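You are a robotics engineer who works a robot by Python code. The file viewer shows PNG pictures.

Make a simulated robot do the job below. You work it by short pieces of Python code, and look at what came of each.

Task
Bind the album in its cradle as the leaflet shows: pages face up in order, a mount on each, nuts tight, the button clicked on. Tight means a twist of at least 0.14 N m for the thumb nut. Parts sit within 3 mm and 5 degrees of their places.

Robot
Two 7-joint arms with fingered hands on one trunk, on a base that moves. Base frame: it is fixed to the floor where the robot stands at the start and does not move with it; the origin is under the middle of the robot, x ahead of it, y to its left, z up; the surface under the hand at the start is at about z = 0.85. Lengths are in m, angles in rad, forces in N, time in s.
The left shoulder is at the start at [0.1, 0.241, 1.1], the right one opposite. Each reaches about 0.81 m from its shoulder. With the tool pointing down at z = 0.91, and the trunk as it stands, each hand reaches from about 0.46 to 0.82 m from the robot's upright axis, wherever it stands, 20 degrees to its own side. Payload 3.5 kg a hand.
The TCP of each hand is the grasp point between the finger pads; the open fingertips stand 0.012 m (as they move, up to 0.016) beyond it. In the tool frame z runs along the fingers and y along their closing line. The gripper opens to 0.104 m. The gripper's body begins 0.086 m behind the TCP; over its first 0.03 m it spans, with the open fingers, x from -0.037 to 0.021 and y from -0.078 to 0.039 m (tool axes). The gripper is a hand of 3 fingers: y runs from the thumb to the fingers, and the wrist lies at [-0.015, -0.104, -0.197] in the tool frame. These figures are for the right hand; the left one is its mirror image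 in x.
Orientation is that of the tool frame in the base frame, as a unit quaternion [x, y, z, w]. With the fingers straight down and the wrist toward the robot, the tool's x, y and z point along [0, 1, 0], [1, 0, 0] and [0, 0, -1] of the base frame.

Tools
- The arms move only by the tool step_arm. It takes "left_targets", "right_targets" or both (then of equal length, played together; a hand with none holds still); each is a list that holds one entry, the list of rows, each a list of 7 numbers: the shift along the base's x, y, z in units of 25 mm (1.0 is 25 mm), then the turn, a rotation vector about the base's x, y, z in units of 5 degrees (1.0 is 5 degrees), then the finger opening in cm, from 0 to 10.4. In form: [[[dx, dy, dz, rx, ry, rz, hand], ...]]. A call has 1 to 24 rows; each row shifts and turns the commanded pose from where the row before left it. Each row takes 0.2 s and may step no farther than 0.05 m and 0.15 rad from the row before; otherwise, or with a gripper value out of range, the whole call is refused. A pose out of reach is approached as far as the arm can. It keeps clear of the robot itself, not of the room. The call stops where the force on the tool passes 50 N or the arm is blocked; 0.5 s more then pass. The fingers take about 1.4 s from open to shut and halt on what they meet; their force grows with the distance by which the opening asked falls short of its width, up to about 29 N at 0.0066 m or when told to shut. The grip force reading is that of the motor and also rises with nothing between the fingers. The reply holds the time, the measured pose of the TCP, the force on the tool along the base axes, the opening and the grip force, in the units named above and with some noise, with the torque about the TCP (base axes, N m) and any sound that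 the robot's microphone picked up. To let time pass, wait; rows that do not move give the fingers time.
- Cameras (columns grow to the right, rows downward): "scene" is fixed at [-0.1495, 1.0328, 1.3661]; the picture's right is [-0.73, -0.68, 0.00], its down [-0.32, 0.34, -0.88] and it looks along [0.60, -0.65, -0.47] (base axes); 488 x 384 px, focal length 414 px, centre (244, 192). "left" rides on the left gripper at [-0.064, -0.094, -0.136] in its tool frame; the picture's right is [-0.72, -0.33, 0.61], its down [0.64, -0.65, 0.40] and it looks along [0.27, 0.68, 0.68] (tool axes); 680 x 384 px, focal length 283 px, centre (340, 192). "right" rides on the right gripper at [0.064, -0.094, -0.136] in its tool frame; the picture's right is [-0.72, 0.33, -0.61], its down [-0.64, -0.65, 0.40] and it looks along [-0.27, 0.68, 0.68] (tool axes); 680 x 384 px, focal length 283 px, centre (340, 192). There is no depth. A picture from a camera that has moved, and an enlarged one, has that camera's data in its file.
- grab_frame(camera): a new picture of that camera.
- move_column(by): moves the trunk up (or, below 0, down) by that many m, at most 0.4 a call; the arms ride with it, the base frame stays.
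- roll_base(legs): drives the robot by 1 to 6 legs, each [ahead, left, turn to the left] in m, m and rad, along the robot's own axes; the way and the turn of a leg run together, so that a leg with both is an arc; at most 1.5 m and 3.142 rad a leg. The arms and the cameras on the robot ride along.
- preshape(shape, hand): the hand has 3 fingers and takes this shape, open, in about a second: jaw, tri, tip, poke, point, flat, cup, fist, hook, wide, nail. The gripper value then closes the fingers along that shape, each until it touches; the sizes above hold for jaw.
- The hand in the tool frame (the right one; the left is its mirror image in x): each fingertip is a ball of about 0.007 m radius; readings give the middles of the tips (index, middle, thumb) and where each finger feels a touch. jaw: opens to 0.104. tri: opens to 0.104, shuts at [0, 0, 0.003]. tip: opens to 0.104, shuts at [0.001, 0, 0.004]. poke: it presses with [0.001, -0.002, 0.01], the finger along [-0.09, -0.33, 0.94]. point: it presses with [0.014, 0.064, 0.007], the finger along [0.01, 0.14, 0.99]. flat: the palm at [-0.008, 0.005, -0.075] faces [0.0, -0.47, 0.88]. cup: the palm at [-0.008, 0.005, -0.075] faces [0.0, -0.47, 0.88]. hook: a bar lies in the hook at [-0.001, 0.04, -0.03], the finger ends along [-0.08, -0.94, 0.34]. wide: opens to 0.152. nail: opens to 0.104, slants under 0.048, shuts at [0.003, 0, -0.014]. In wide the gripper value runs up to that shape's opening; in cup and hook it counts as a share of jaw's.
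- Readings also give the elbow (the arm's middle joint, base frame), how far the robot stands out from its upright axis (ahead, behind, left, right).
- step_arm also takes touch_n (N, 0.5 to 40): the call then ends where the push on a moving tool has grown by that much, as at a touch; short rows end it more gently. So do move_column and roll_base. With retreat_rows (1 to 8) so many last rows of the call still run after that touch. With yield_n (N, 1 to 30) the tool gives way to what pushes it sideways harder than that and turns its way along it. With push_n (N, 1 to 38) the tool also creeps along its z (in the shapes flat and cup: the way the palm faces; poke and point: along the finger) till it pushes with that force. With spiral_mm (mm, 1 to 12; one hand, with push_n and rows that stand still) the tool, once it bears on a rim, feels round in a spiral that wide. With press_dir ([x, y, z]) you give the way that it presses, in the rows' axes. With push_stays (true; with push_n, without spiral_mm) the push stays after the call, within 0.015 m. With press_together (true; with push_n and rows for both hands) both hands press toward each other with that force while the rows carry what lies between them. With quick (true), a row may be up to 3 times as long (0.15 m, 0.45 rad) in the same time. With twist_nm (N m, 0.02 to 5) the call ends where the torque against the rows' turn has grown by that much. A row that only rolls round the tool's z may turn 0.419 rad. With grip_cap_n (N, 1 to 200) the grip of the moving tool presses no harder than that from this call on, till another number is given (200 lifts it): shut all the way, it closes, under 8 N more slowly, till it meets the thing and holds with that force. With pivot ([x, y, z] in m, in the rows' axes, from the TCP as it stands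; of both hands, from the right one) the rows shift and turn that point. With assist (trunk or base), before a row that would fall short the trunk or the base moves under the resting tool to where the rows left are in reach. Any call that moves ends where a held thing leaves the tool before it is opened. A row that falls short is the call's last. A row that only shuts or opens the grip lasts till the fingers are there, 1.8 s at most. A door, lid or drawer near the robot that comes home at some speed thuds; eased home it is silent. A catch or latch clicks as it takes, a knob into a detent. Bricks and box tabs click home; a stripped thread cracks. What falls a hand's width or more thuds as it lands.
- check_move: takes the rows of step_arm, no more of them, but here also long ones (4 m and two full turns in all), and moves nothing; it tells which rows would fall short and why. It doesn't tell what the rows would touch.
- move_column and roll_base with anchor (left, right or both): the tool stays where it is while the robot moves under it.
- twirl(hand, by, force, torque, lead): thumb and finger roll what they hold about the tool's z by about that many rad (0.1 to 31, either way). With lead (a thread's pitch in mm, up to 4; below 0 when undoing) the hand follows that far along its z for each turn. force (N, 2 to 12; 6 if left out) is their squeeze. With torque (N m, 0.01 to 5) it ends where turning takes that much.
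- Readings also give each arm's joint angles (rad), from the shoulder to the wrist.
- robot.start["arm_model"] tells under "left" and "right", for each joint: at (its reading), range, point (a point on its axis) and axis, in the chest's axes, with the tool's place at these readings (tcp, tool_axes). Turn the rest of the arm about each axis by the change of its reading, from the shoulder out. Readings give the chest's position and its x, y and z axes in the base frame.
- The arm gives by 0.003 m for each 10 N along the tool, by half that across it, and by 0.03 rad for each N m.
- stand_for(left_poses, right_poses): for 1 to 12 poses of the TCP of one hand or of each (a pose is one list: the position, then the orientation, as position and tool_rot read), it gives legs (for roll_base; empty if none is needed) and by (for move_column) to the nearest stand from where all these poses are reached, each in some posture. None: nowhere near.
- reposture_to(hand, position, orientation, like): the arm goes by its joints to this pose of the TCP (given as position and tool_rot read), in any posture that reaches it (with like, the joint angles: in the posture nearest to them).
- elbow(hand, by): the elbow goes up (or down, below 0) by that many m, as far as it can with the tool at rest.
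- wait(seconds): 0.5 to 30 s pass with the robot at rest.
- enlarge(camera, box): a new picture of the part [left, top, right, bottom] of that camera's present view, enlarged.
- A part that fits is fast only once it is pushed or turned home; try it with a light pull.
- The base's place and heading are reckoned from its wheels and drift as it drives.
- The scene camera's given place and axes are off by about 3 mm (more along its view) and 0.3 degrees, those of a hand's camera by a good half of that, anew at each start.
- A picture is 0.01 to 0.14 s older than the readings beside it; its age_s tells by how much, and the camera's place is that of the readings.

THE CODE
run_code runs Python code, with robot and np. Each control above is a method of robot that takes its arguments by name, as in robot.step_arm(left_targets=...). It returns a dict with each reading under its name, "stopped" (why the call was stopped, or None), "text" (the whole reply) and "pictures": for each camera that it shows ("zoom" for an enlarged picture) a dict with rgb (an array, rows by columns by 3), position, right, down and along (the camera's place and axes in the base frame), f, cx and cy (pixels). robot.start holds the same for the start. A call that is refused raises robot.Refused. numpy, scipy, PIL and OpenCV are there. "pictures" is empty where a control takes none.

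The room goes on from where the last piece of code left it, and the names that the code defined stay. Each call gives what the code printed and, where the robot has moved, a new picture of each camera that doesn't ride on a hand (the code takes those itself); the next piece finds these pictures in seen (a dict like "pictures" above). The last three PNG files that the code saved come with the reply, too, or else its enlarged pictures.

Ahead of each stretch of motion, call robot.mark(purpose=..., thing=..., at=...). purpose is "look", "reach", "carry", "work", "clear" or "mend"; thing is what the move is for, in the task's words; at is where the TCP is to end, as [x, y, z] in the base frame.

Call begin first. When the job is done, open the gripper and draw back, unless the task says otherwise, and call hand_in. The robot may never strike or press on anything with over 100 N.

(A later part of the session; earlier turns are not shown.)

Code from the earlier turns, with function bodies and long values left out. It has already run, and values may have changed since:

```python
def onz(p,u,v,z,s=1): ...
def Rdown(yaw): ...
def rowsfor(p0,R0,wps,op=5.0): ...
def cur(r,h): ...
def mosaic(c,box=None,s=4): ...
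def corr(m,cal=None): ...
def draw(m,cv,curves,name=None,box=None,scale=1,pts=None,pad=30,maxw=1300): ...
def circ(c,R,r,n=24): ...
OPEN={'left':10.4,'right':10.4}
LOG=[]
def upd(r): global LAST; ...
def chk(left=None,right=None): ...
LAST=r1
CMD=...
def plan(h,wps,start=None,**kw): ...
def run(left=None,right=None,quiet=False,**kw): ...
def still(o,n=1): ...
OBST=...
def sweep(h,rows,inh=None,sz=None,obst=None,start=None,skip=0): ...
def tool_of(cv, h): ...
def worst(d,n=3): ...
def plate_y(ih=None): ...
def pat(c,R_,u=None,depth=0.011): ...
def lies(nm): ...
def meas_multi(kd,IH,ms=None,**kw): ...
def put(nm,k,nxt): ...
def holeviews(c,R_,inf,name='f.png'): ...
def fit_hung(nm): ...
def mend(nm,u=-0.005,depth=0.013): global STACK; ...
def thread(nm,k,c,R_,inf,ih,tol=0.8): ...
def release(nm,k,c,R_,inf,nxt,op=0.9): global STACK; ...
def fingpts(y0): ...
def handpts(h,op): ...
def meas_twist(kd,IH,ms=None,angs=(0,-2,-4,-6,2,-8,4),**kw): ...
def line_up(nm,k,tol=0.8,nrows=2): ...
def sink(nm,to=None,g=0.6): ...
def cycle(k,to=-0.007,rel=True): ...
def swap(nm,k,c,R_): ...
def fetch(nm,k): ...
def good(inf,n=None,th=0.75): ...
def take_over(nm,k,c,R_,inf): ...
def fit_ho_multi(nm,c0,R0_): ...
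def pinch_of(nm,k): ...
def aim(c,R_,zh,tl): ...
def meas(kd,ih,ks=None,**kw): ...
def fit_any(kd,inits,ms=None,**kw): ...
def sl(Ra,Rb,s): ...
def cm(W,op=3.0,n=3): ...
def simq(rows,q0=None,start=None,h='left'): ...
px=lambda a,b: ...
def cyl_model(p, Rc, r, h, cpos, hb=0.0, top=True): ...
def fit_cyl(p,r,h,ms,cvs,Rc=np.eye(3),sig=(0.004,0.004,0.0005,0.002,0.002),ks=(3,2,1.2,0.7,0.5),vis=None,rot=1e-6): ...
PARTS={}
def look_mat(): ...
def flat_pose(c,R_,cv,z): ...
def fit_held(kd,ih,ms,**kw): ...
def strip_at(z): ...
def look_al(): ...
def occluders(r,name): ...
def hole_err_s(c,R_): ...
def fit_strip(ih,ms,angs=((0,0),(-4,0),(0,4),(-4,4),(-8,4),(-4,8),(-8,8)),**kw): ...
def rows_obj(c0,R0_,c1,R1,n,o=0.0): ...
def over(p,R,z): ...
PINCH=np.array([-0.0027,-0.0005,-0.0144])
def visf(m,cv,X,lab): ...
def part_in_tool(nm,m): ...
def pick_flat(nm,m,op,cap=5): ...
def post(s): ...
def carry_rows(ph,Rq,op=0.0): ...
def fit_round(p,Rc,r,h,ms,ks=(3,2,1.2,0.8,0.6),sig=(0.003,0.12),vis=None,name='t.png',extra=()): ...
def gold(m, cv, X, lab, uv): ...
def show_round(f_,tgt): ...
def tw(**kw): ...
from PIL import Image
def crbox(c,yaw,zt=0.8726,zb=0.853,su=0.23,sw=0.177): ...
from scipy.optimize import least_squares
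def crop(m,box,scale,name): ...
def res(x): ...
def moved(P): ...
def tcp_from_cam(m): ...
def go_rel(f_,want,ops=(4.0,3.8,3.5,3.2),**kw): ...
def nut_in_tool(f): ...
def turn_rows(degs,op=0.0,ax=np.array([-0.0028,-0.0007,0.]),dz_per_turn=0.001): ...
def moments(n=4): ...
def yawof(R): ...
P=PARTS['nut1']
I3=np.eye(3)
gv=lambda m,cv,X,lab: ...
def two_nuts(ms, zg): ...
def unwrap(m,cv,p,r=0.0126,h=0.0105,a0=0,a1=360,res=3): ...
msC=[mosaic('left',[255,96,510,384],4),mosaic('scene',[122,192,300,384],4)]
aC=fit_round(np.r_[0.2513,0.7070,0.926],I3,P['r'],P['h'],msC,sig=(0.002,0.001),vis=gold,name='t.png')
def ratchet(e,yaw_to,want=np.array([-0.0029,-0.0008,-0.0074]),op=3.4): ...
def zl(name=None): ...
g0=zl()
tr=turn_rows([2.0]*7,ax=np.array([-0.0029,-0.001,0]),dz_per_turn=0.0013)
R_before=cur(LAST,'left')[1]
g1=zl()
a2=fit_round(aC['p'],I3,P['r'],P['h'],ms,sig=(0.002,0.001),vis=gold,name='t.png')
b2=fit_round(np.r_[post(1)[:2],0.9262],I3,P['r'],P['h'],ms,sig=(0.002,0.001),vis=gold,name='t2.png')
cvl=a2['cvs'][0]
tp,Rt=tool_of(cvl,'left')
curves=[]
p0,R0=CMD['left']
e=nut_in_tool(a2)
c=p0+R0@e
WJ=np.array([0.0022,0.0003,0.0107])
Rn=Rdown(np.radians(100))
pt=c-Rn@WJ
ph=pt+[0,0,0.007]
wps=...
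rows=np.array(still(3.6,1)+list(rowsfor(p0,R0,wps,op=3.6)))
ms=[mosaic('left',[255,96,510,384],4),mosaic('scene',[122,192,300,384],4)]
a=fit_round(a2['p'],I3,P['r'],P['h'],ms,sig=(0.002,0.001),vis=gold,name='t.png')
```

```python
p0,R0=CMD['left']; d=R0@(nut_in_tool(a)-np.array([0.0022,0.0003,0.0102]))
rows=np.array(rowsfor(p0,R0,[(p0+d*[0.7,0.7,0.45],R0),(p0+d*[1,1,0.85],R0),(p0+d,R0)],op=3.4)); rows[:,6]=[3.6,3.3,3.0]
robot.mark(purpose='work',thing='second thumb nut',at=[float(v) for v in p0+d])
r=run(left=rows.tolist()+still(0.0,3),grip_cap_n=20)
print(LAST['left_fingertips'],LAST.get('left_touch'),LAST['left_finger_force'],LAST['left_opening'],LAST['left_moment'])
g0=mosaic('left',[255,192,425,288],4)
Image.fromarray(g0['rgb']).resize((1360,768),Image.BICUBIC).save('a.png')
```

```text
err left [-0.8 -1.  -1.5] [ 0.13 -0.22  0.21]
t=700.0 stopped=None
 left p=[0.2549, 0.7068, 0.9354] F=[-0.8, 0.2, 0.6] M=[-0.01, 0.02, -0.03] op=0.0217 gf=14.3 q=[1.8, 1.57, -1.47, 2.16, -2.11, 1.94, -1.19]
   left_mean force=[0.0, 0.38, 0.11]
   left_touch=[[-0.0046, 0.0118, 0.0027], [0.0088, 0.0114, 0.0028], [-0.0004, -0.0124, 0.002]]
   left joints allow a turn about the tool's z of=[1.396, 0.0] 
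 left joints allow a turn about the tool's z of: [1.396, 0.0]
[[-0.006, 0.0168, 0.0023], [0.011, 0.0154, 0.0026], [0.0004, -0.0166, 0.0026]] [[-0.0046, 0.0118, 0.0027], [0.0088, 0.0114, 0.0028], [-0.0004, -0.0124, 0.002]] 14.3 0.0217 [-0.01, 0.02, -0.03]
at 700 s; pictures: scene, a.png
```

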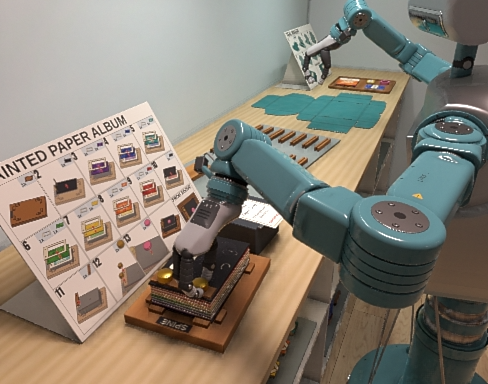

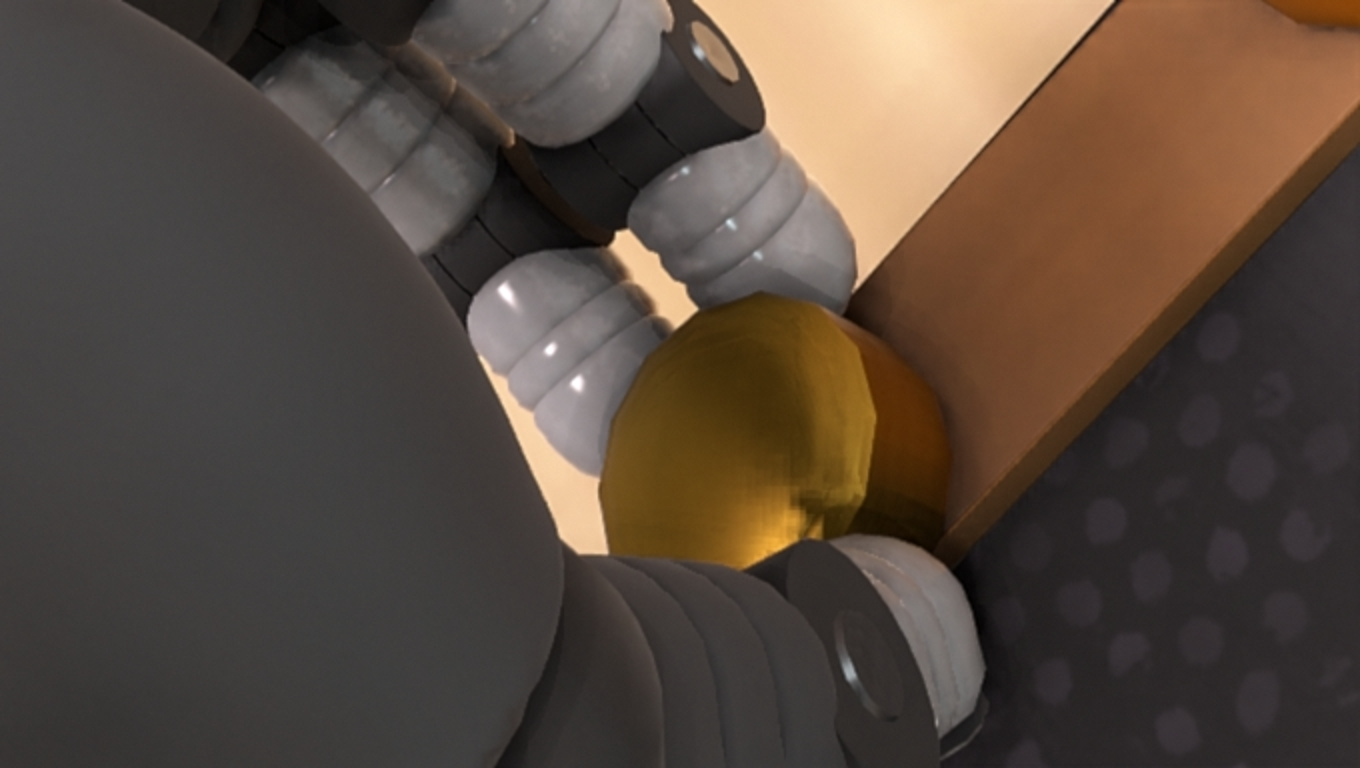

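```python
AXJ=np.array([0.0021,0.0,0.])
tr=turn_rows([1.0]*14,ax=AXJ,dz_per_turn=0.0013)
R_before=cur(LAST,'left')[1]
r=run(left=tr.tolist(),twist_nm=0.22)
print(LAST['left_fingertips'],LAST.get('left_touch'))
print(yawof(R_before),yawof(cur(LAST,'left')[1]))
Ms=moments(2)
g1=mosaic('left',[255,192,425,288],4)
Image.fromarray(np.hstack([g0['rgb'][80:370,220:540],g1['rgb'][80:370,220:540]])).resize((1408,638),Image.BICUBIC).save('a.png')
```

```text
(cmd reset) left [-1.3676 -0.0461 -1.296 ] [ 0.217  -0.3514  0.9068]
t=705.0 stopped=stopped in row 14 (left hand): the torque grew by the amount asked; the commanded pose is now the measured one
 left p=[0.2544, 0.7072, 0.9356] F=[-0.9, -0.8, 0.5] M=[0.07, 0.03, 0.21] op=0.017 gf=20.4 q=[1.78, 1.66, -1.46, 2.22, -2.15, 1.79, -1.41]
   left_touch=[[-0.005, 0.0141, 0.0071], [0.009, 0.0113, 0.0041], [-0.0016, -0.0111, 0.0005]]
   left joints allow a turn about the tool's z of=[1.222, -0.349] 
 left joints allow a turn about the tool's z of: [1.222, -0.349]
stopped in row 14 (left hand): the torque grew by the amount asked; the commanded pose is now the measured one
[[-0.0064, 0.016, 0.0042], [0.0123, 0.0136, 0.004], [-0.0012, -0.0166, 0.0026]] [[-0.005, 0.0141, 0.0071], [0.009, 0.0113, 0.0041], [-0.0016, -0.0111, 0.0005]]
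100.21267852934471 86.9074809046237
Mz [0.21 0.25 0.21] mean [0.073 0.01  0.223] F [-0.67 -1.44 -0.25]
at 706 s; pictures: scene, a.png
```

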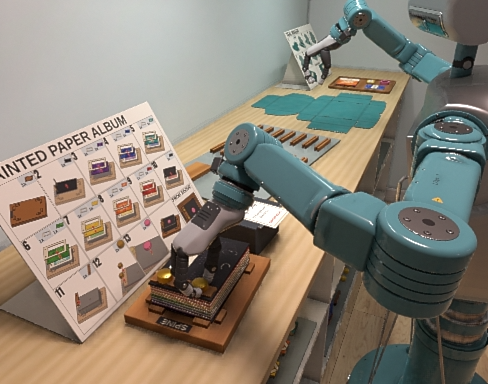

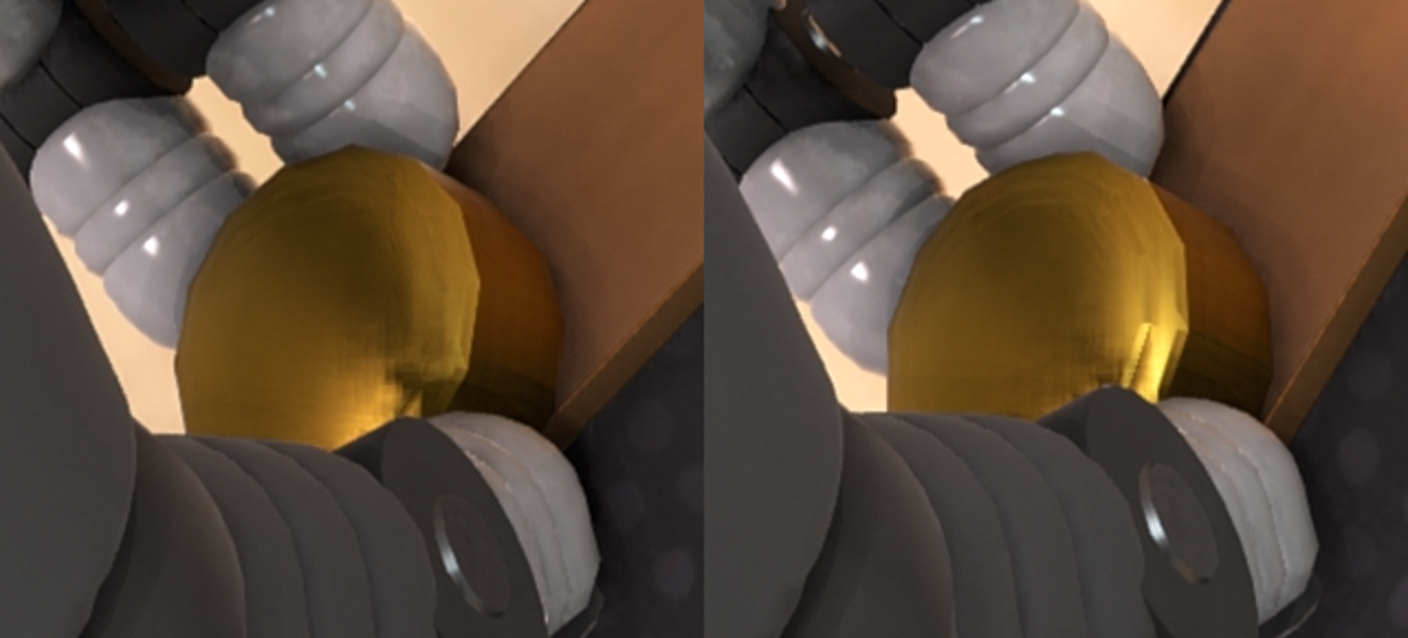

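```python
def ph13(g,pts,x0=220,y0=80,sc=2.2,off=0):
    cv=corr(g); Q=np.array([onz(cv,(u-off)/sc+x0,v/sc+y0,0.9265+0.0100)[:2] for u,v in pts])
    def res(x):
        k=np.arange(len(Q)); return (Q-(x[:2]+x[2]*np.c_[np.cos(x[3]-k*2*np.pi/13),np.sin(x[3]-k*2*np.pi/13)])).ravel()
    best=min((least_squares(res,np.r_[Q.mean(0),0.0128,a0]) for a0 in np.arange(0,6.28,1.0)),key=lambda s:s.cost+(1 if s.x[2]<0 else 0))
    print(best.x[:3],'phase',np.degrees(best.x[3])%360,np.degrees(best.x[3])%(360/13),'rms',np.sqrt(2*best.cost/len(Q))*1000)
ph13(g0,[(174,362),(189,288),(228,216),(287,166),(355,143),(418,160),(463,210),(480,290),(468,372)])
ph13(g1,[(888,335),(915,250),(962,190),(1025,157),(1092,152),(1151,180),(1186,245),(1188,328)],off=704)
ms=[mosaic('left',[255,96,510,384],4),mosaic('scene',[122,192,300,384],4)]
z=robot.enlarge(camera='scene',box=[160,255,241,319])['pictures']['zoom']; Image.fromarray(z['rgb']).resize((1464,1152),Image.BICUBIC).save('b.png')
z=robot.enlarge(camera='left',box=[300,200,413,264])['pictures']['zoom']; Image.fromarray(z['rgb']).resize((1360,768),Image.BICUBIC).save('c.png')
for t in LOG[-3:]:
    t=t['text'] if isinstance(t,dict) else t
    print([l for l in t.split('\n') if l.startswith(('time','left_finger_f','left_open','left_mom','left_touch','left_fingertips','left_mean'))])
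```

```text
[0.2524 0.7078 0.0127] phase 173.0607818981017 6.906935744255549 rms 0.6495627674570609
[0.2527 0.7074 0.0125] phase 147.6516479173058 9.190109455767342 rms 0.4981456852617553
['time: 705.0', 'left_moment: [0.07, 0.03, 0.21]', 'left_opening: 0.017', 'left_finger_force: 20.4', 'left_fingertips: [[-0.0064, 0.016, 0.0042], [0.0123, 0.0136, 0.004], [-0.0012, -0.0166, 0.0026]]', 'left_touch: [[-0.005, 0.0141, 0.0071], [0.009, 0.0113, 0.0041], [-0.0016, -0.0111, 0.0005]]']
['time: 705.5', 'left_mean force: [-1.04, -1.28, -0.25]', 'left_moment: [0.08, -0.02, 0.25]', 'left_opening: 0.017', 'left_finger_force: 19.8', 'left_fingertips: [[-0.0064, 0.016, 0.0042], [0.0123, 0.0136, 0.004], [-0.0012, -0.0166, 0.0026]]', 'left_touch: [[-0.0045, 0.0139, 0.0079], [0.0087, 0.0107, 0.0037], [-0.0003, -0.0119, 0.001]]']
['time: 706.1', 'left_mean force: [-0.3, -1.6, -0.25]', 'left_moment: [0.07, 0.02, 0.21]', 'left_opening: 0.017', 'left_finger_force: 19.8', 'left_fingertips: [[-0.0064, 0.016, 0.0042], [0.0123, 0.0136, 0.004], [-0.0012, -0.0166, 0.0026]]', 'left_touch: [[-0.0039, 0.0135, 0.0075], [0.0088, 0.0109, 0.0041], [0.0, -0.0122, 0.0007]]']
at 706 s; pictures: b.png, c.png
```

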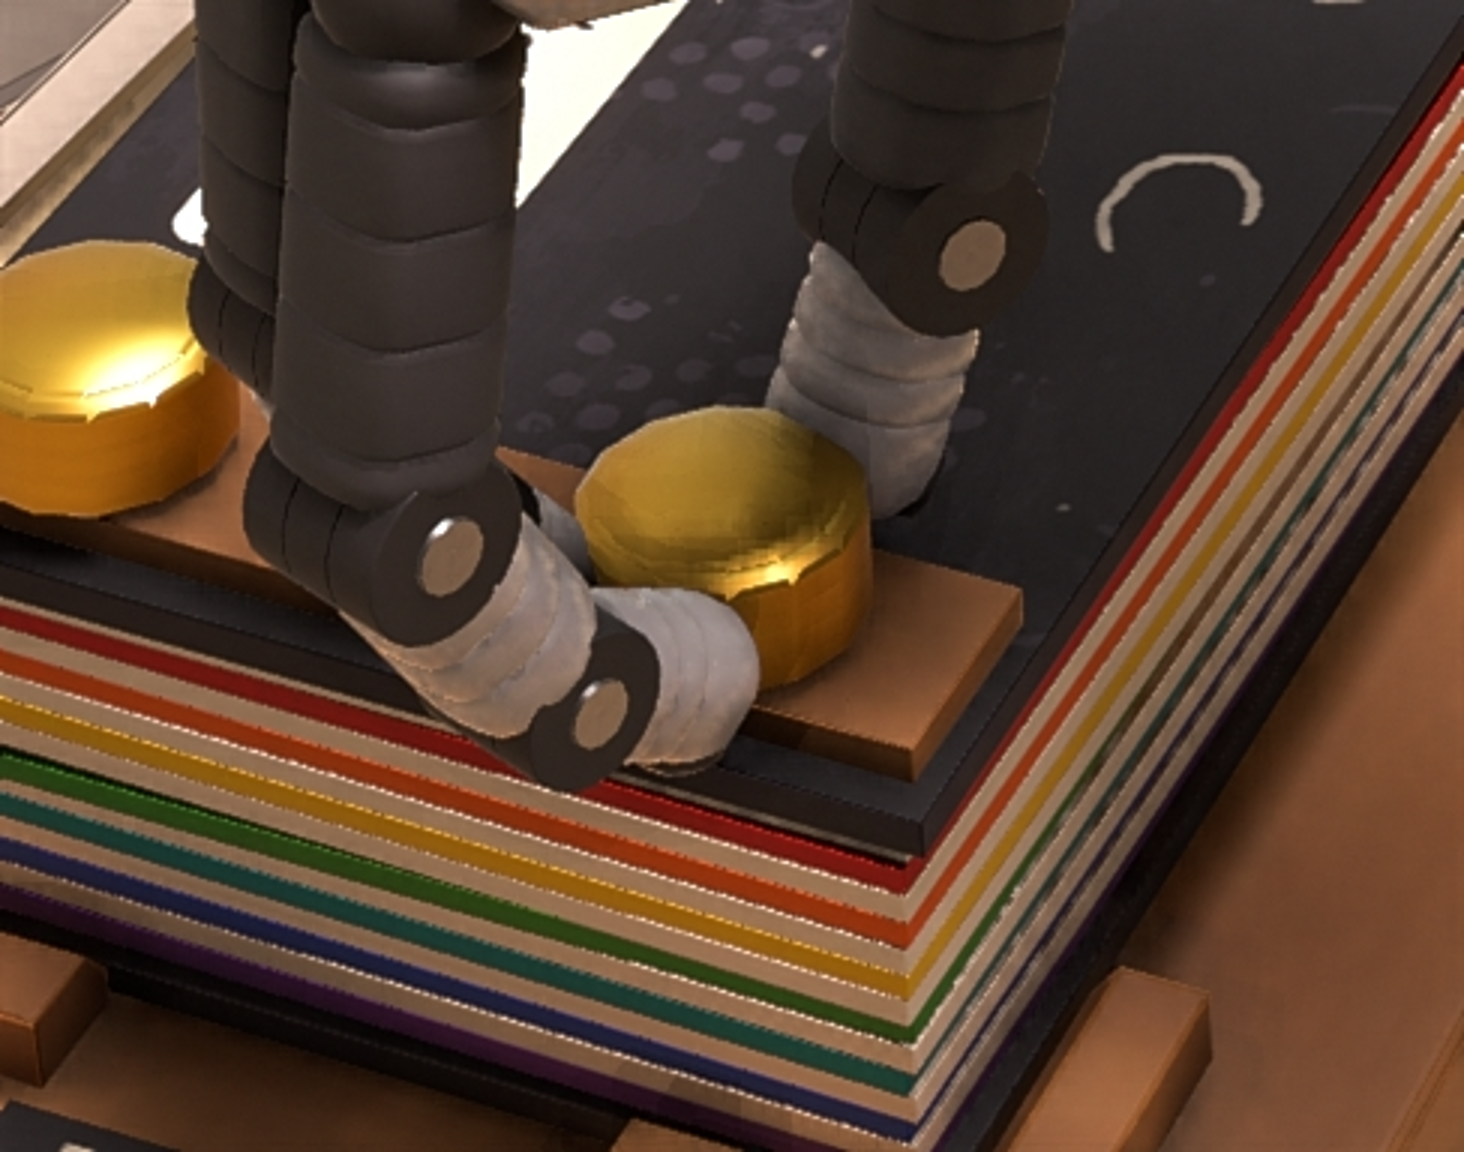

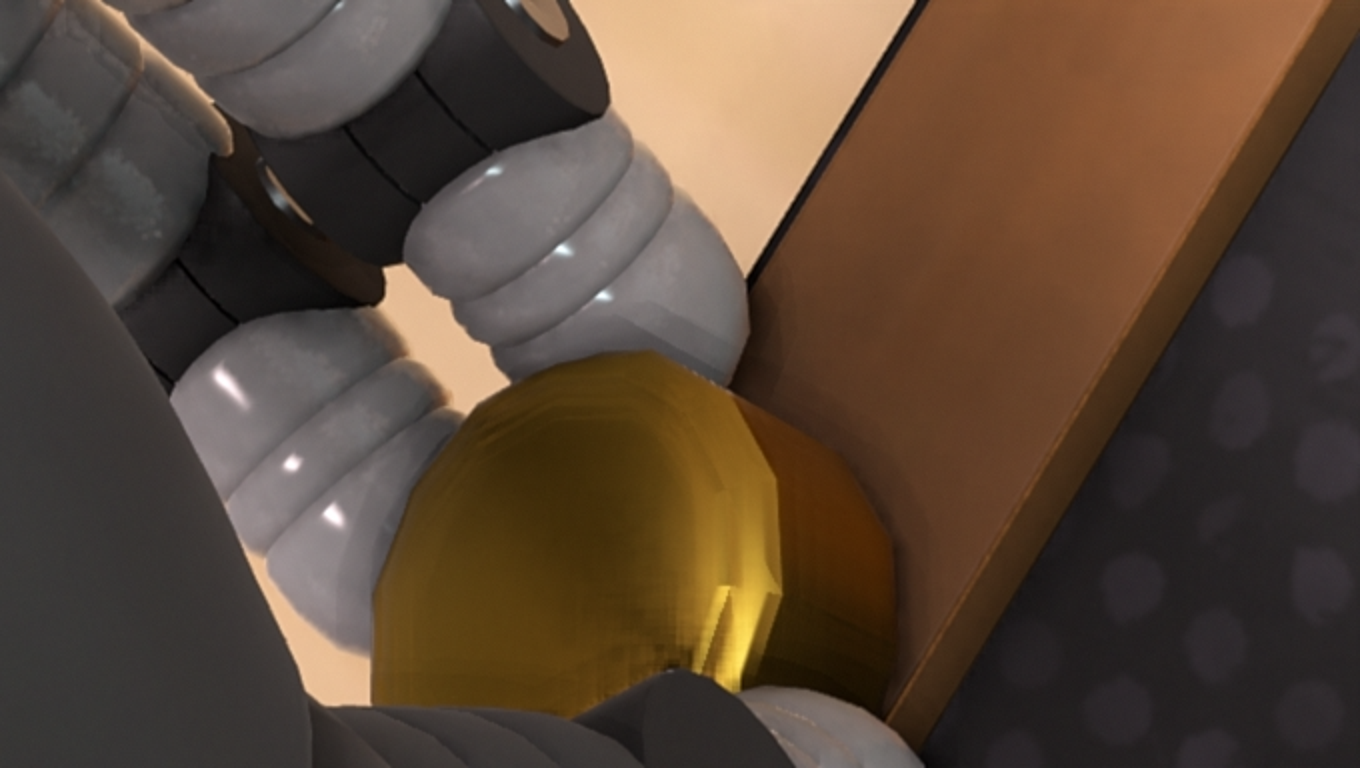

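```python
tr=turn_rows([0.5]*4,ax=AXJ,dz_per_turn=0.0)
R_before=cur(LAST,'left')[1]
r=run(left=tr.tolist(),twist_nm=0.14,grip_cap_n=25)
print(LAST['left_fingertips'],LAST.get('left_touch'))
print(yawof(R_before),yawof(cur(LAST,'left')[1]))
Ms=moments(2); print(LAST.get('left_touch'),LAST['left_finger_force'])
g2=mosaic('left',[255,192,425,288],4)
Image.fromarray(np.hstack([g1['rgb'][80:370,220:540],g2['rgb'][80:370,220:540]])).resize((1408,638),Image.BICUBIC).save('a.png')
```

```text
(cmd reset) left [-0.1948  0.3731 -0.1   ] [0.5865 0.3172 2.3459]
t=707.0 stopped=stopped in row 3 (left hand): the torque grew by the amount asked; the commanded pose is now the measured one
 left p=[0.2542, 0.7075, 0.9355] F=[-0.3, -1.9, 1.3] M=[0.19, 0.05, 0.38] op=0.0169 gf=24.7 q=[1.78, 1.66, -1.46, 2.22, -2.16, 1.8, -1.4]
   left_touch=[[-0.0085, 0.0155, 0.0091], [0.0069, 0.012, 0.0027], [-0.0009, -0.0121, 0.0011]]
   left joints allow a turn about the tool's z of=[1.222, -0.349] 
 left joints allow a turn about the tool's z of: [1.222, -0.349]
stopped in row 3 (left hand): the torque grew by the amount asked; the commanded pose is now the measured one
[[-0.007, 0.0164, 0.0035], [0.0113, 0.0137, 0.004], [-0.0016, -0.0155, 0.0023]] [[-0.0085, 0.0155, 0.0091], [0.0069, 0.012, 0.0027], [-0.0009, -0.0121, 0.0011]]
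86.9074809046237 87.25019582771233
Mz [0.38 0.42 0.38] mean [0.17  0.047 0.393] F [-1.44 -2.85  0.13]
[[-0.0074, 0.0155, 0.0088], [0.0075, 0.012, 0.0033], [0.0001, -0.0114, 0.0006]] 24.9
at 708 s; pictures: scene, a.png
```

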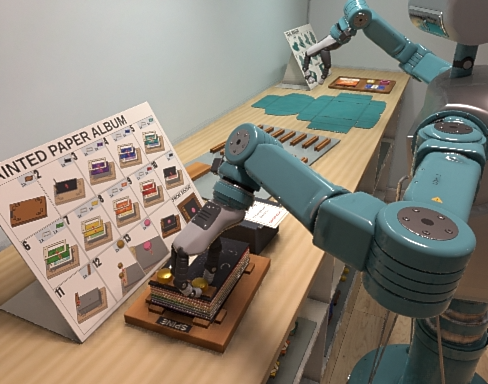

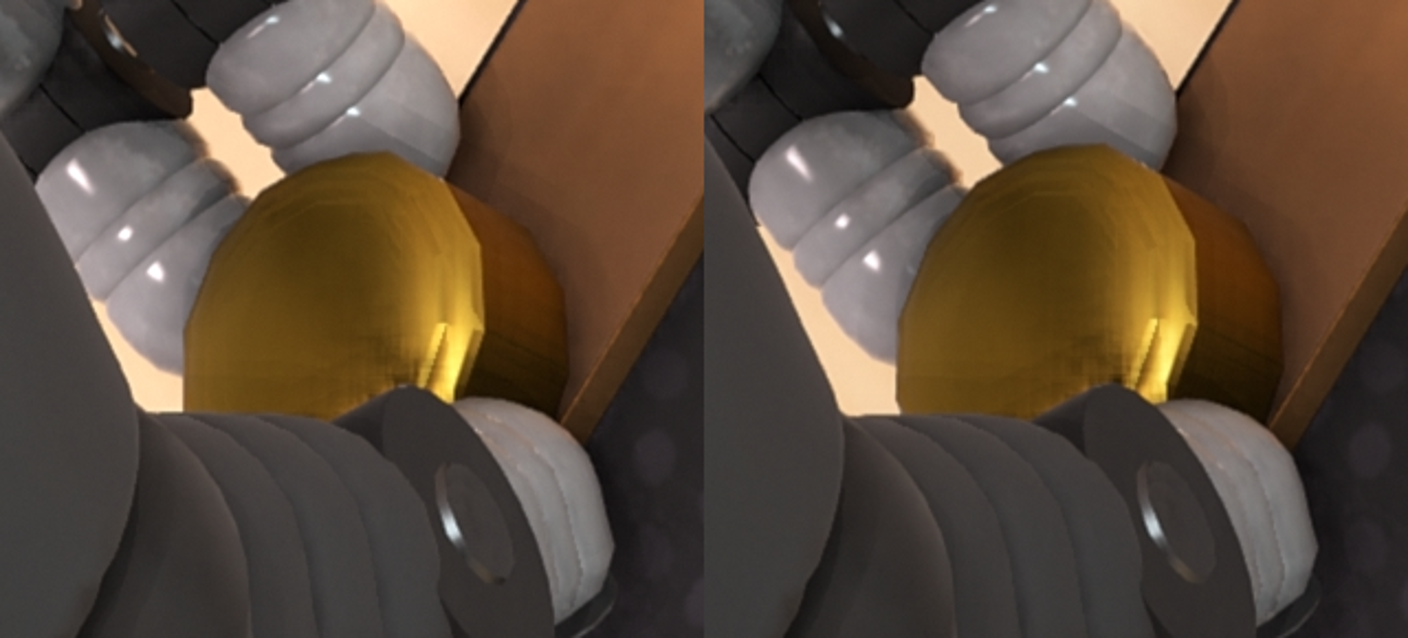

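```python
p0,R0=CMD['left']; c=p0+R0@AXJ; Rn=Rdown(np.radians(105)); wps=[]
for s_,dz in ((0.2,0.0012),(0.6,0.0022),(0.9,0.0025),(1.0,0.0025)):
    Rr=sl(R0,Rn,s_); wps.append((c-Rr@AXJ+[0,0,dz],Rr))
rows=still(3.1,1)+list(rowsfor(p0,R0,wps,op=3.1))
print(chk(left=rows))
robot.mark(purpose='mend',thing='second thumb nut',at=[float(v) for v in wps[-1][0]])
r=run(left=rows)
ms=[mosaic('left',[255,96,510,384],4),mosaic('scene',[122,192,300,384],4)]
a=fit_round(a['p'],I3,P['r'],P['h'],ms,sig=(0.002,0.001),vis=gold,name='t.png'); print(a['p'],nut_in_tool(a)*1000,a['inl'])
print(LAST['left_fingertips'])
Image.fromarray(ms[1]['rgb']).save('b.png')
```

```text
(5, 'every row is in reach')
  err left [ 0.1  0.7 -0. ] [-0.44 -0.17 -0.64]
t=710.4 stopped=None
 left p=[0.2542, 0.7088, 0.938] F=[0.1, -1.0, 0.3] M=[-0.01, 0.0, -0.02] op=0.0323 gf=0.1 q=[1.77, 1.55, -1.43, 2.12, -2.09, 1.99, -1.14]
   left joints allow a turn about the tool's z of=[1.571, 0.0] 
 left joints allow a turn about the tool's z of: [1.571, 0.0]
[0.2518 0.7081 0.9264] [ 1.4142 -0.5696 11.6812] 0.91
[[-0.0063, 0.0233, 0.0044], [0.0114, 0.0231, 0.0046], [-0.0001, -0.0234, 0.0032]]
at 710 s; pictures: scene, t.png, b.png
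```

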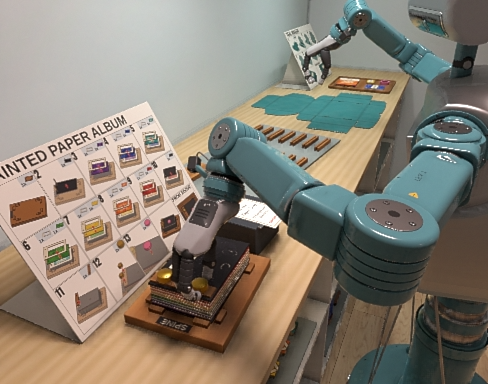

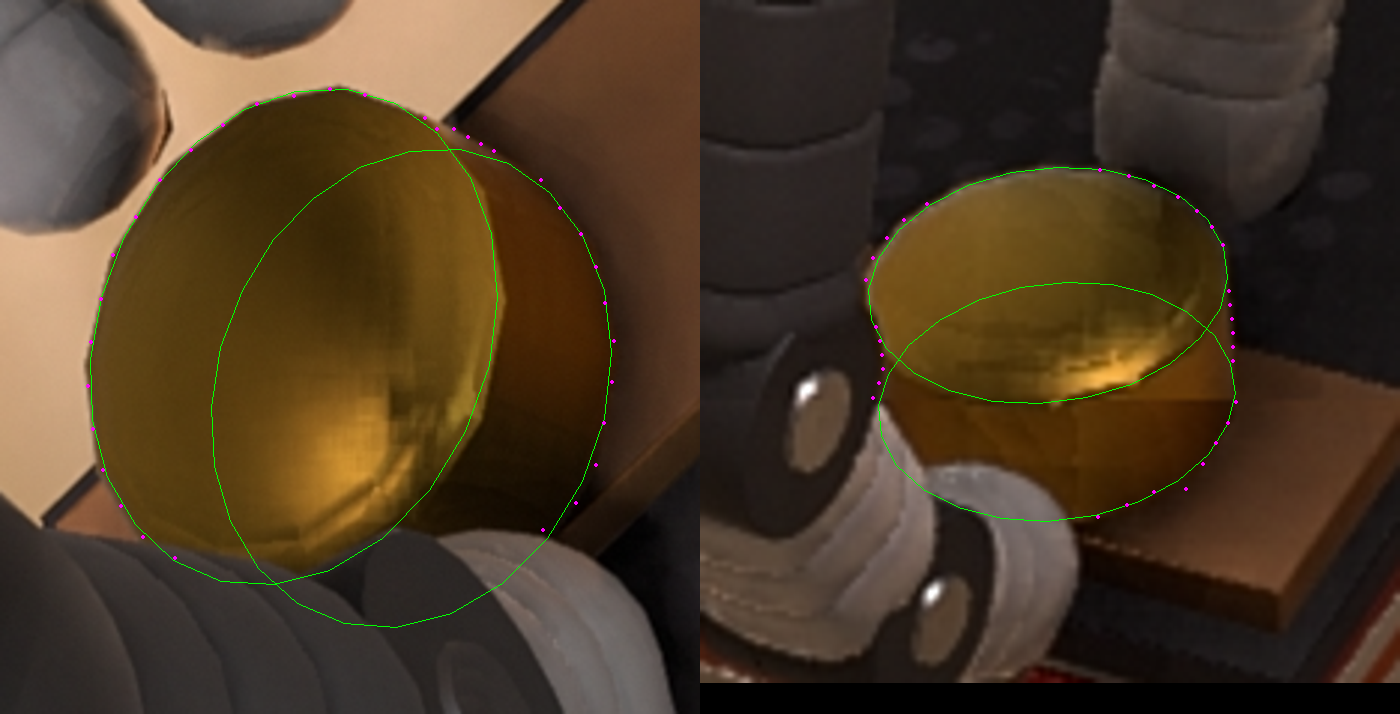

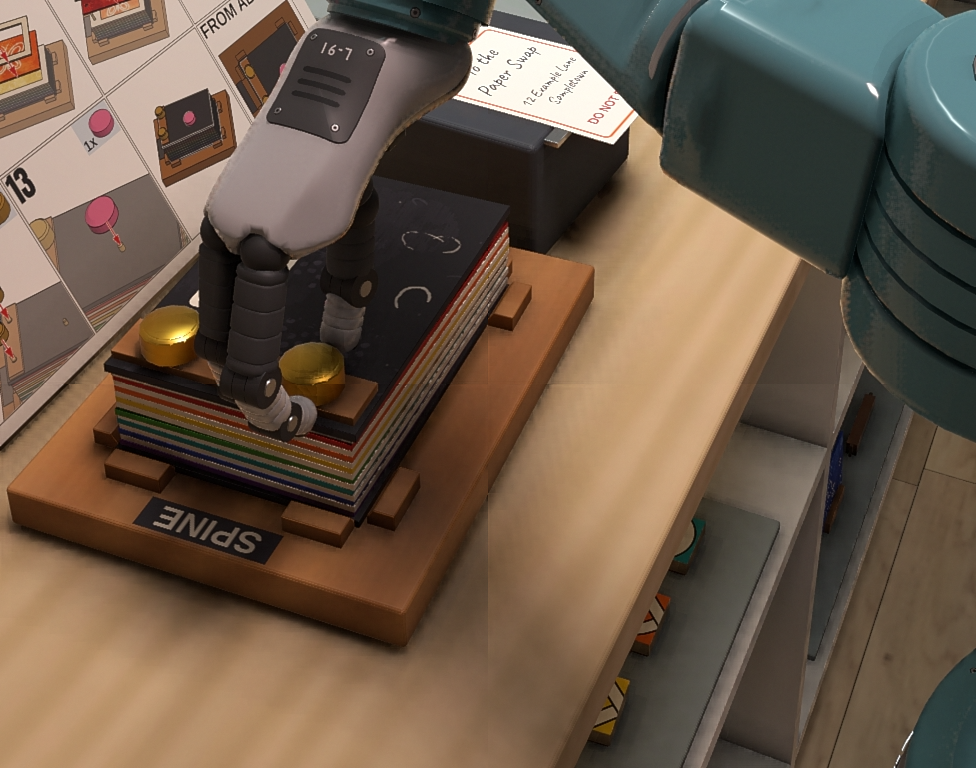

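```python
robot.mark(purpose='work',thing='second thumb nut',at=[float(v) for v in CMD['left'][0]])
r=run(left=still(0.0,6),grip_cap_n=24,quiet=True)
print(LAST['left_fingertips'],LAST.get('left_touch'),LAST['left_finger_force'],LAST['left_opening'],LAST['left_moment'])
g0=mosaic('left',[255,192,425,288],4)
tr=turn_rows([1.0]*13,ax=np.array([0.0018,-0.0003,0]),dz_per_turn=0.0)
R_before=cur(LAST,'left')[1]
r=run(left=tr.tolist(),twist_nm=0.22)
print(LAST['left_fingertips'],LAST.get('left_touch'))
print(yawof(R_before),yawof(cur(LAST,'left')[1]))
Ms=moments(2); print(LAST.get('left_touch'),LAST['left_finger_force'])
g1=mosaic('left',[255,192,425,288],4)
Image.fromarray(np.hstack([g0['rgb'][80:370,220:540],g1['rgb'][80:370,220:540]])).resize((1408,638),Image.BICUBIC).save('a.png')
```

```text
[[-0.0052, 0.0146, 0.0044], [0.0108, 0.0129, 0.0041], [0.0002, -0.0187, 0.0027]] [[-0.0036, 0.0094, 0.0027], [0.0072, 0.0093, 0.0023], [0.0003, -0.0144, 0.002]] 16.6 0.017 [-0.02, -0.03, -0.02]
  err left [-0.6 -0.3 -0.9] [-0.11 -0.   -0.28]
t=715.7 stopped=None
 left p=[0.2537, 0.7075, 0.9371] F=[1.5, -2.8, -0.1] M=[0.02, 0.03, 0.11] op=0.0162 gf=24.0 q=[1.75, 1.62, -1.42, 2.19, -2.13, 1.85, -1.34]
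   left_touch=[[-0.0051, 0.0113, 0.0033], [0.0079, 0.0087, 0.004], [-0.0019, -0.0131, 0.0011]]
   left joints allow a turn about the tool's z of=[1.222, -0.175] 
 left joints allow a turn about the tool's z of: [1.222, -0.175]
[[-0.0079, 0.0143, 0.0032], [0.0112, 0.0116, 0.003], [-0.0031, -0.0167, 0.0018]] [[-0.0051, 0.0113, 0.0033], [0.0079, 0.0087, 0.004], [-0.0019, -0.0131, 0.0011]]
104.13604532212665 91.71874620539124
Mz [0.11 0.13 0.08] mean [0.07  0.05  0.107] F [-0.22 -1.07 -0.14]
[[-0.005, 0.0109, 0.0031], [0.0075, 0.0094, 0.0051], [-0.0017, -0.0138, 0.0007]] 23.7
at 717 s; pictures: scene, a.png
```

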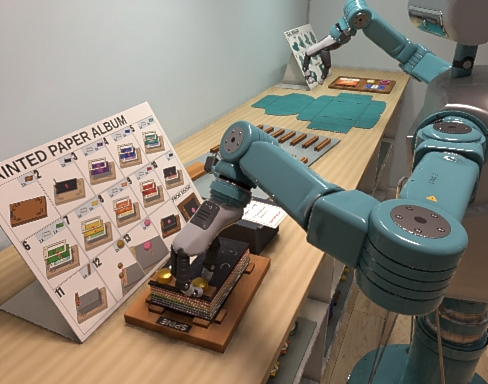

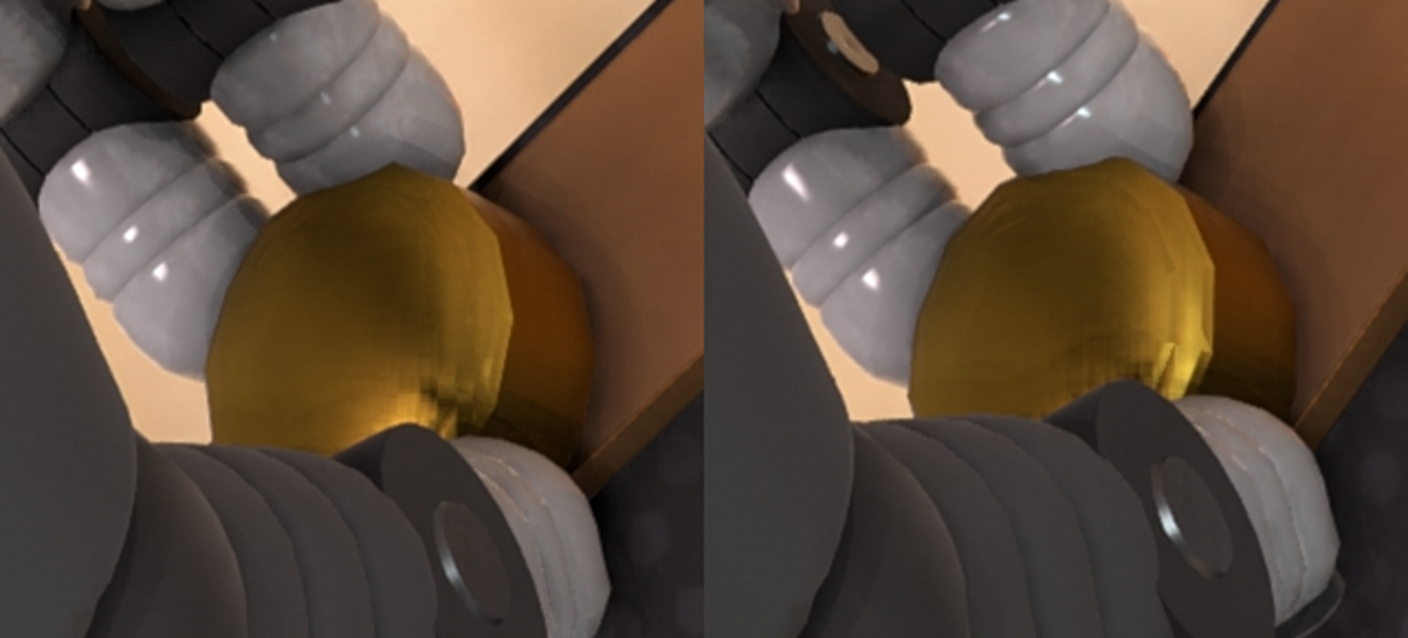

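```python
def trial(degs,tw_,ax=np.array([0.0012,-0.0006,0]),n=2,**kw):
    global g0,g1
    g0=g1
    tr=turn_rows(degs,ax=ax,dz_per_turn=0.0)
    R_before=cur(LAST,'left')[1]
    r=run(left=tr.tolist(),twist_nm=tw_,**kw)
    print(LAST['left_fingertips'],LAST.get('left_touch'))
    print(yawof(R_before),yawof(cur(LAST,'left')[1]))
    Ms=moments(n); print(LAST.get('left_touch'),LAST['left_finger_force'])
    g1=mosaic('left',[255,192,425,288],4)
    Image.fromarray(np.hstack([g0['rgb'][80:370,220:540],g1['rgb'][80:370,220:540]])).resize((1408,638),Image.BICUBIC).save('a.png')
trial([1.0]*8,0.15)
```

```text
err left [-0.3  0.7 -0.7] [-0.34  0.02 -0.19]
t=720.0 stopped=None
 left p=[0.254, 0.7083, 0.9373] F=[-0.6, -2.3, 0.4] M=[0.15, 0.1, 0.25] op=0.0159 gf=24.2 q=[1.74, 1.68, -1.41, 2.22, -2.14, 1.75, -1.47]
   left_touch=[[-0.0049, 0.0101, 0.0037], [0.0082, 0.0093, 0.0071], [-0.0013, -0.0131, 0.0007]]
   left joints allow a turn about the tool's z of=[1.047, -0.349] 
 left joints allow a turn about the tool's z of: [1.047, -0.349]
[[-0.0079, 0.0143, 0.0032], [0.0107, 0.0111, 0.0035], [-0.0027, -0.018, 0.0022]] [[-0.0049, 0.0101, 0.0037], [0.0082, 0.0093, 0.0071], [-0.0013, -0.0131, 0.0007]]
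91.25977531012676 83.81182834775905
Mz [0.25 0.25 0.2 ] mean [0.127 0.063 0.233] F [ 0.22 -1.64 -0.01]
[[-0.0047, 0.01, 0.0031], [0.0079, 0.0084, 0.004], [-0.001, -0.0131, 0.0017]] 24.3
at 721 s; pictures: scene, a.png
```

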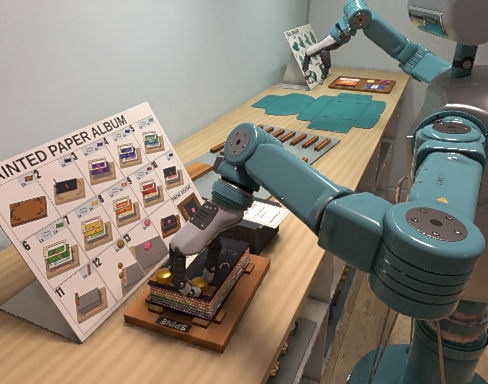

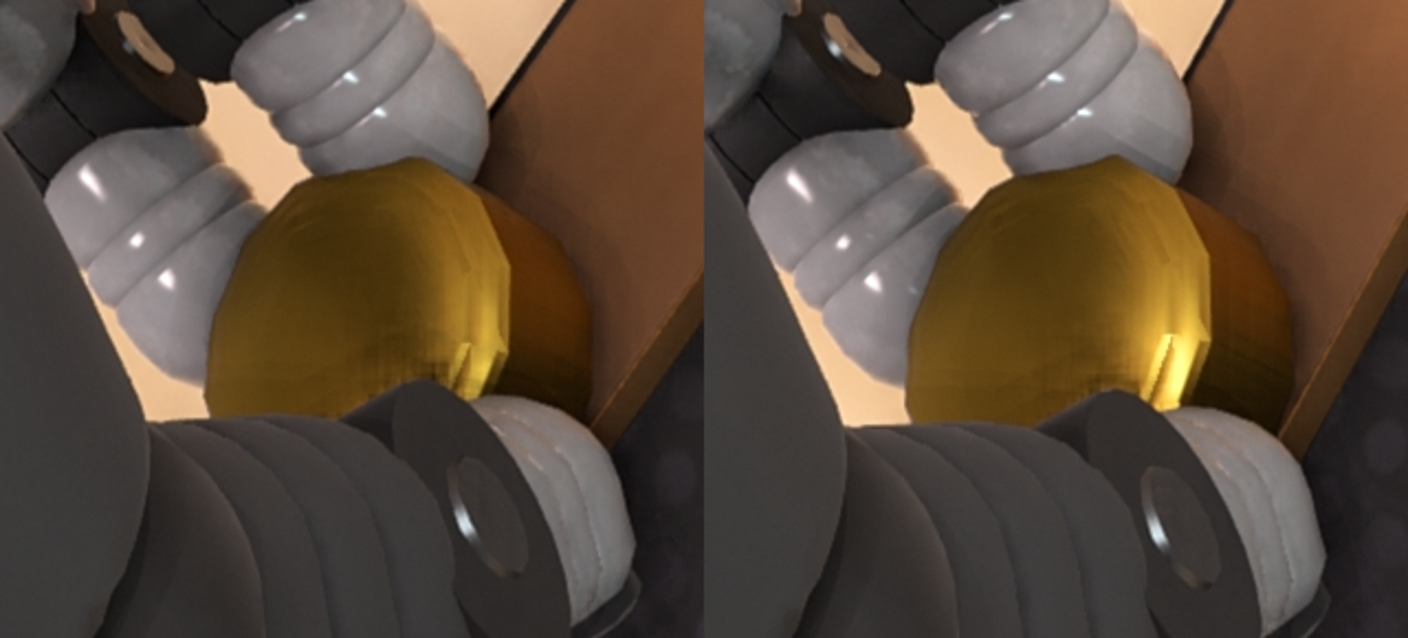

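```python
PB_=PARTS['button']; Rp=Rdown(np.radians(55)); ph=np.r_[PB_['p'][:2]-(Rp@PINCH)[:2],0.876]
p0,R0=CMD['left']; pv=ph+[-0.004,0.004,0.045]
wps=[(p0+[0.004,-0.008,0.035],R0,(0.4,0.3)),(np.array([0.40,0.50,0.995]),sl(R0,Rp,0.65),(0.45,0.45)),(pv+[-0.02,0.02,0.04],Rp,(0.3,0.5)),(pv,Rp,(0,0))]
rows=np.array(plan('left',wps,v=(0.018,0.045,0.04,0.02),op=3.4))
print(len(rows),rows[:3].round(2),rows[-3:].round(2)); print(chk(left=rows.tolist()))
ob={k:v for k,v in OBST.items() if k in('box','leaflet')}
print(worst(sweep('left',rows.tolist(),obst=ob),5))
r2=rows.copy(); r2[:,6]=10.4; r2=np.vstack([r2,[[0.16,-0.16,-1.8,0,0,0,10.4]],[[0,0,-0.9,0,0,0,4.4]]]); print(worst(sweep('left',r2.tolist(),obst=ob,skip=len(rows)-2),5))
print(OBST['leaflet'])
```

```text
16 [[ 0.07 -0.14  0.61  0.    0.    0.    3.4 ]
 [ 0.2  -0.32  0.53  0.   -0.   -0.1   3.4 ]
 [ 0.37 -0.54  0.22  0.   -0.   -0.24  3.4 ]] [[ 0.45 -0.43 -0.44  0.    0.   -0.14  3.4 ]
 [ 0.33 -0.33 -0.61  0.    0.   -0.02  3.4 ]
 [ 0.23 -0.23 -0.46  0.    0.    0.    3.4 ]]
(16, 'every row is in reach')
[('leaflet', (0.037, 14)), ('box', (0.039, 10))]
[('leaflet', (0.022, 14)), ('box', (0.068, 17))]
(array([0.4942, 0.6897, 0.9841]), array([[-0.311 ,  0.471 ,  0.825 ],
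       [ 0.95  ,  0.1542,  0.2701],
       [ 0.    ,  0.8684, -0.4954]]), array([0.424, 0.302, 0.004]))
at 721 s; pictures: scene
```

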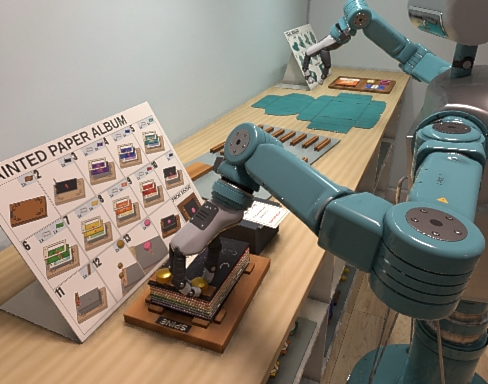

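```python
Rp=Rdown(np.radians(47)); ph=np.r_[PB_['p'][:2]-(Rp@PINCH)[:2],0.876]; pv=ph+[-0.006,-0.002,0.035]
wps=[(p0+[0.004,-0.008,0.035],R0,(0.4,0.3)),(np.array([0.40,0.495,0.995]),sl(R0,Rp,0.65),(0.45,0.45)),(pv+[-0.02,0.015,0.045],Rp,(0.3,0.5)),(pv,Rp,(0,0))]
rows=np.array(plan('left',wps,v=(0.018,0.045,0.04,0.02),op=3.6))
ck=chk(left=rows.tolist()); print(ck, worst(sweep('left',rows.tolist(),obst=ob),5))
r2=rows.copy(); r2[:,6]=10.4; print(worst(sweep('left',r2.tolist(),obst=ob,skip=len(rows)-1),5))
assert 'every' in ck[1]
robot.mark(purpose='clear',thing='second thumb nut',at=[float(v) for v in p0+[0.004,-0.008,0.035]])
r=run(left=still(3.6,1),quiet=True); print(LAST['left_opening'],LAST.get('left_touch'))
assert LAST['left_opening']>0.03
robot.mark(purpose='reach',thing='button',at=[float(v) for v in ph])
r=run(left=rows.tolist(),quiet=True)
r=upd(robot.preshape(shape='nail',hand='left')); OPEN['left']=10.4
p1,R1_=CMD['left']
rows=np.array(rowsfor(p1,R1_,[(p1+(ph-p1)*s_,Rp) for s_ in (0.08,0.25,0.5,0.75,0.92,1.0)],op=4.5))
r=run(left=rows.tolist())
print(LAST['left_fingertips'])
mL=mosaic('left',[255,96,510,384],4); Image.fromarray(mL['rgb']).save('b.png')
m3=mosaic('scene',[122,192,300,384],4); Image.fromarray(m3['rgb']).save('c.png')
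e=part_in_tool('button',mL); print(e)
```

```text
(16, 'every row is in reach') [('box', (0.039, 10)), ('leaflet', (0.044, 13))]
[('leaflet', (0.035, 15)), ('box', (0.09, 15))]
0.0361 None
  err left [-0.6 -0.1 -1.5] [-0.21  0.08 -0.79]
t=729.3 stopped=None
 left p=[0.5247, 0.3816, 0.8745] F=[-0.1, -0.3, 0.4] M=[0.02, -0.02, 0.01] op=0.0414 gf=0.0 q=[1.89, 0.45, -1.81, 1.76, -2.13, 1.57, -1.23]
   left joints allow a turn about the tool's z of=[1.396, -1.745] 
 left joints allow a turn about the tool's z of: [1.396, -1.745]
[[-0.0027, 0.0268, -0.015], [0.0085, -0.0039, -0.0475], [-0.001, -0.0281, -0.0133]]
button moved [0.5 0.5 0. ] (31, 0.94) in tool [-3.6  0.4 15.7]
[-0.0036  0.0004  0.0157]
at 729 s; pictures: scene, b.png, c.png, a.png
```

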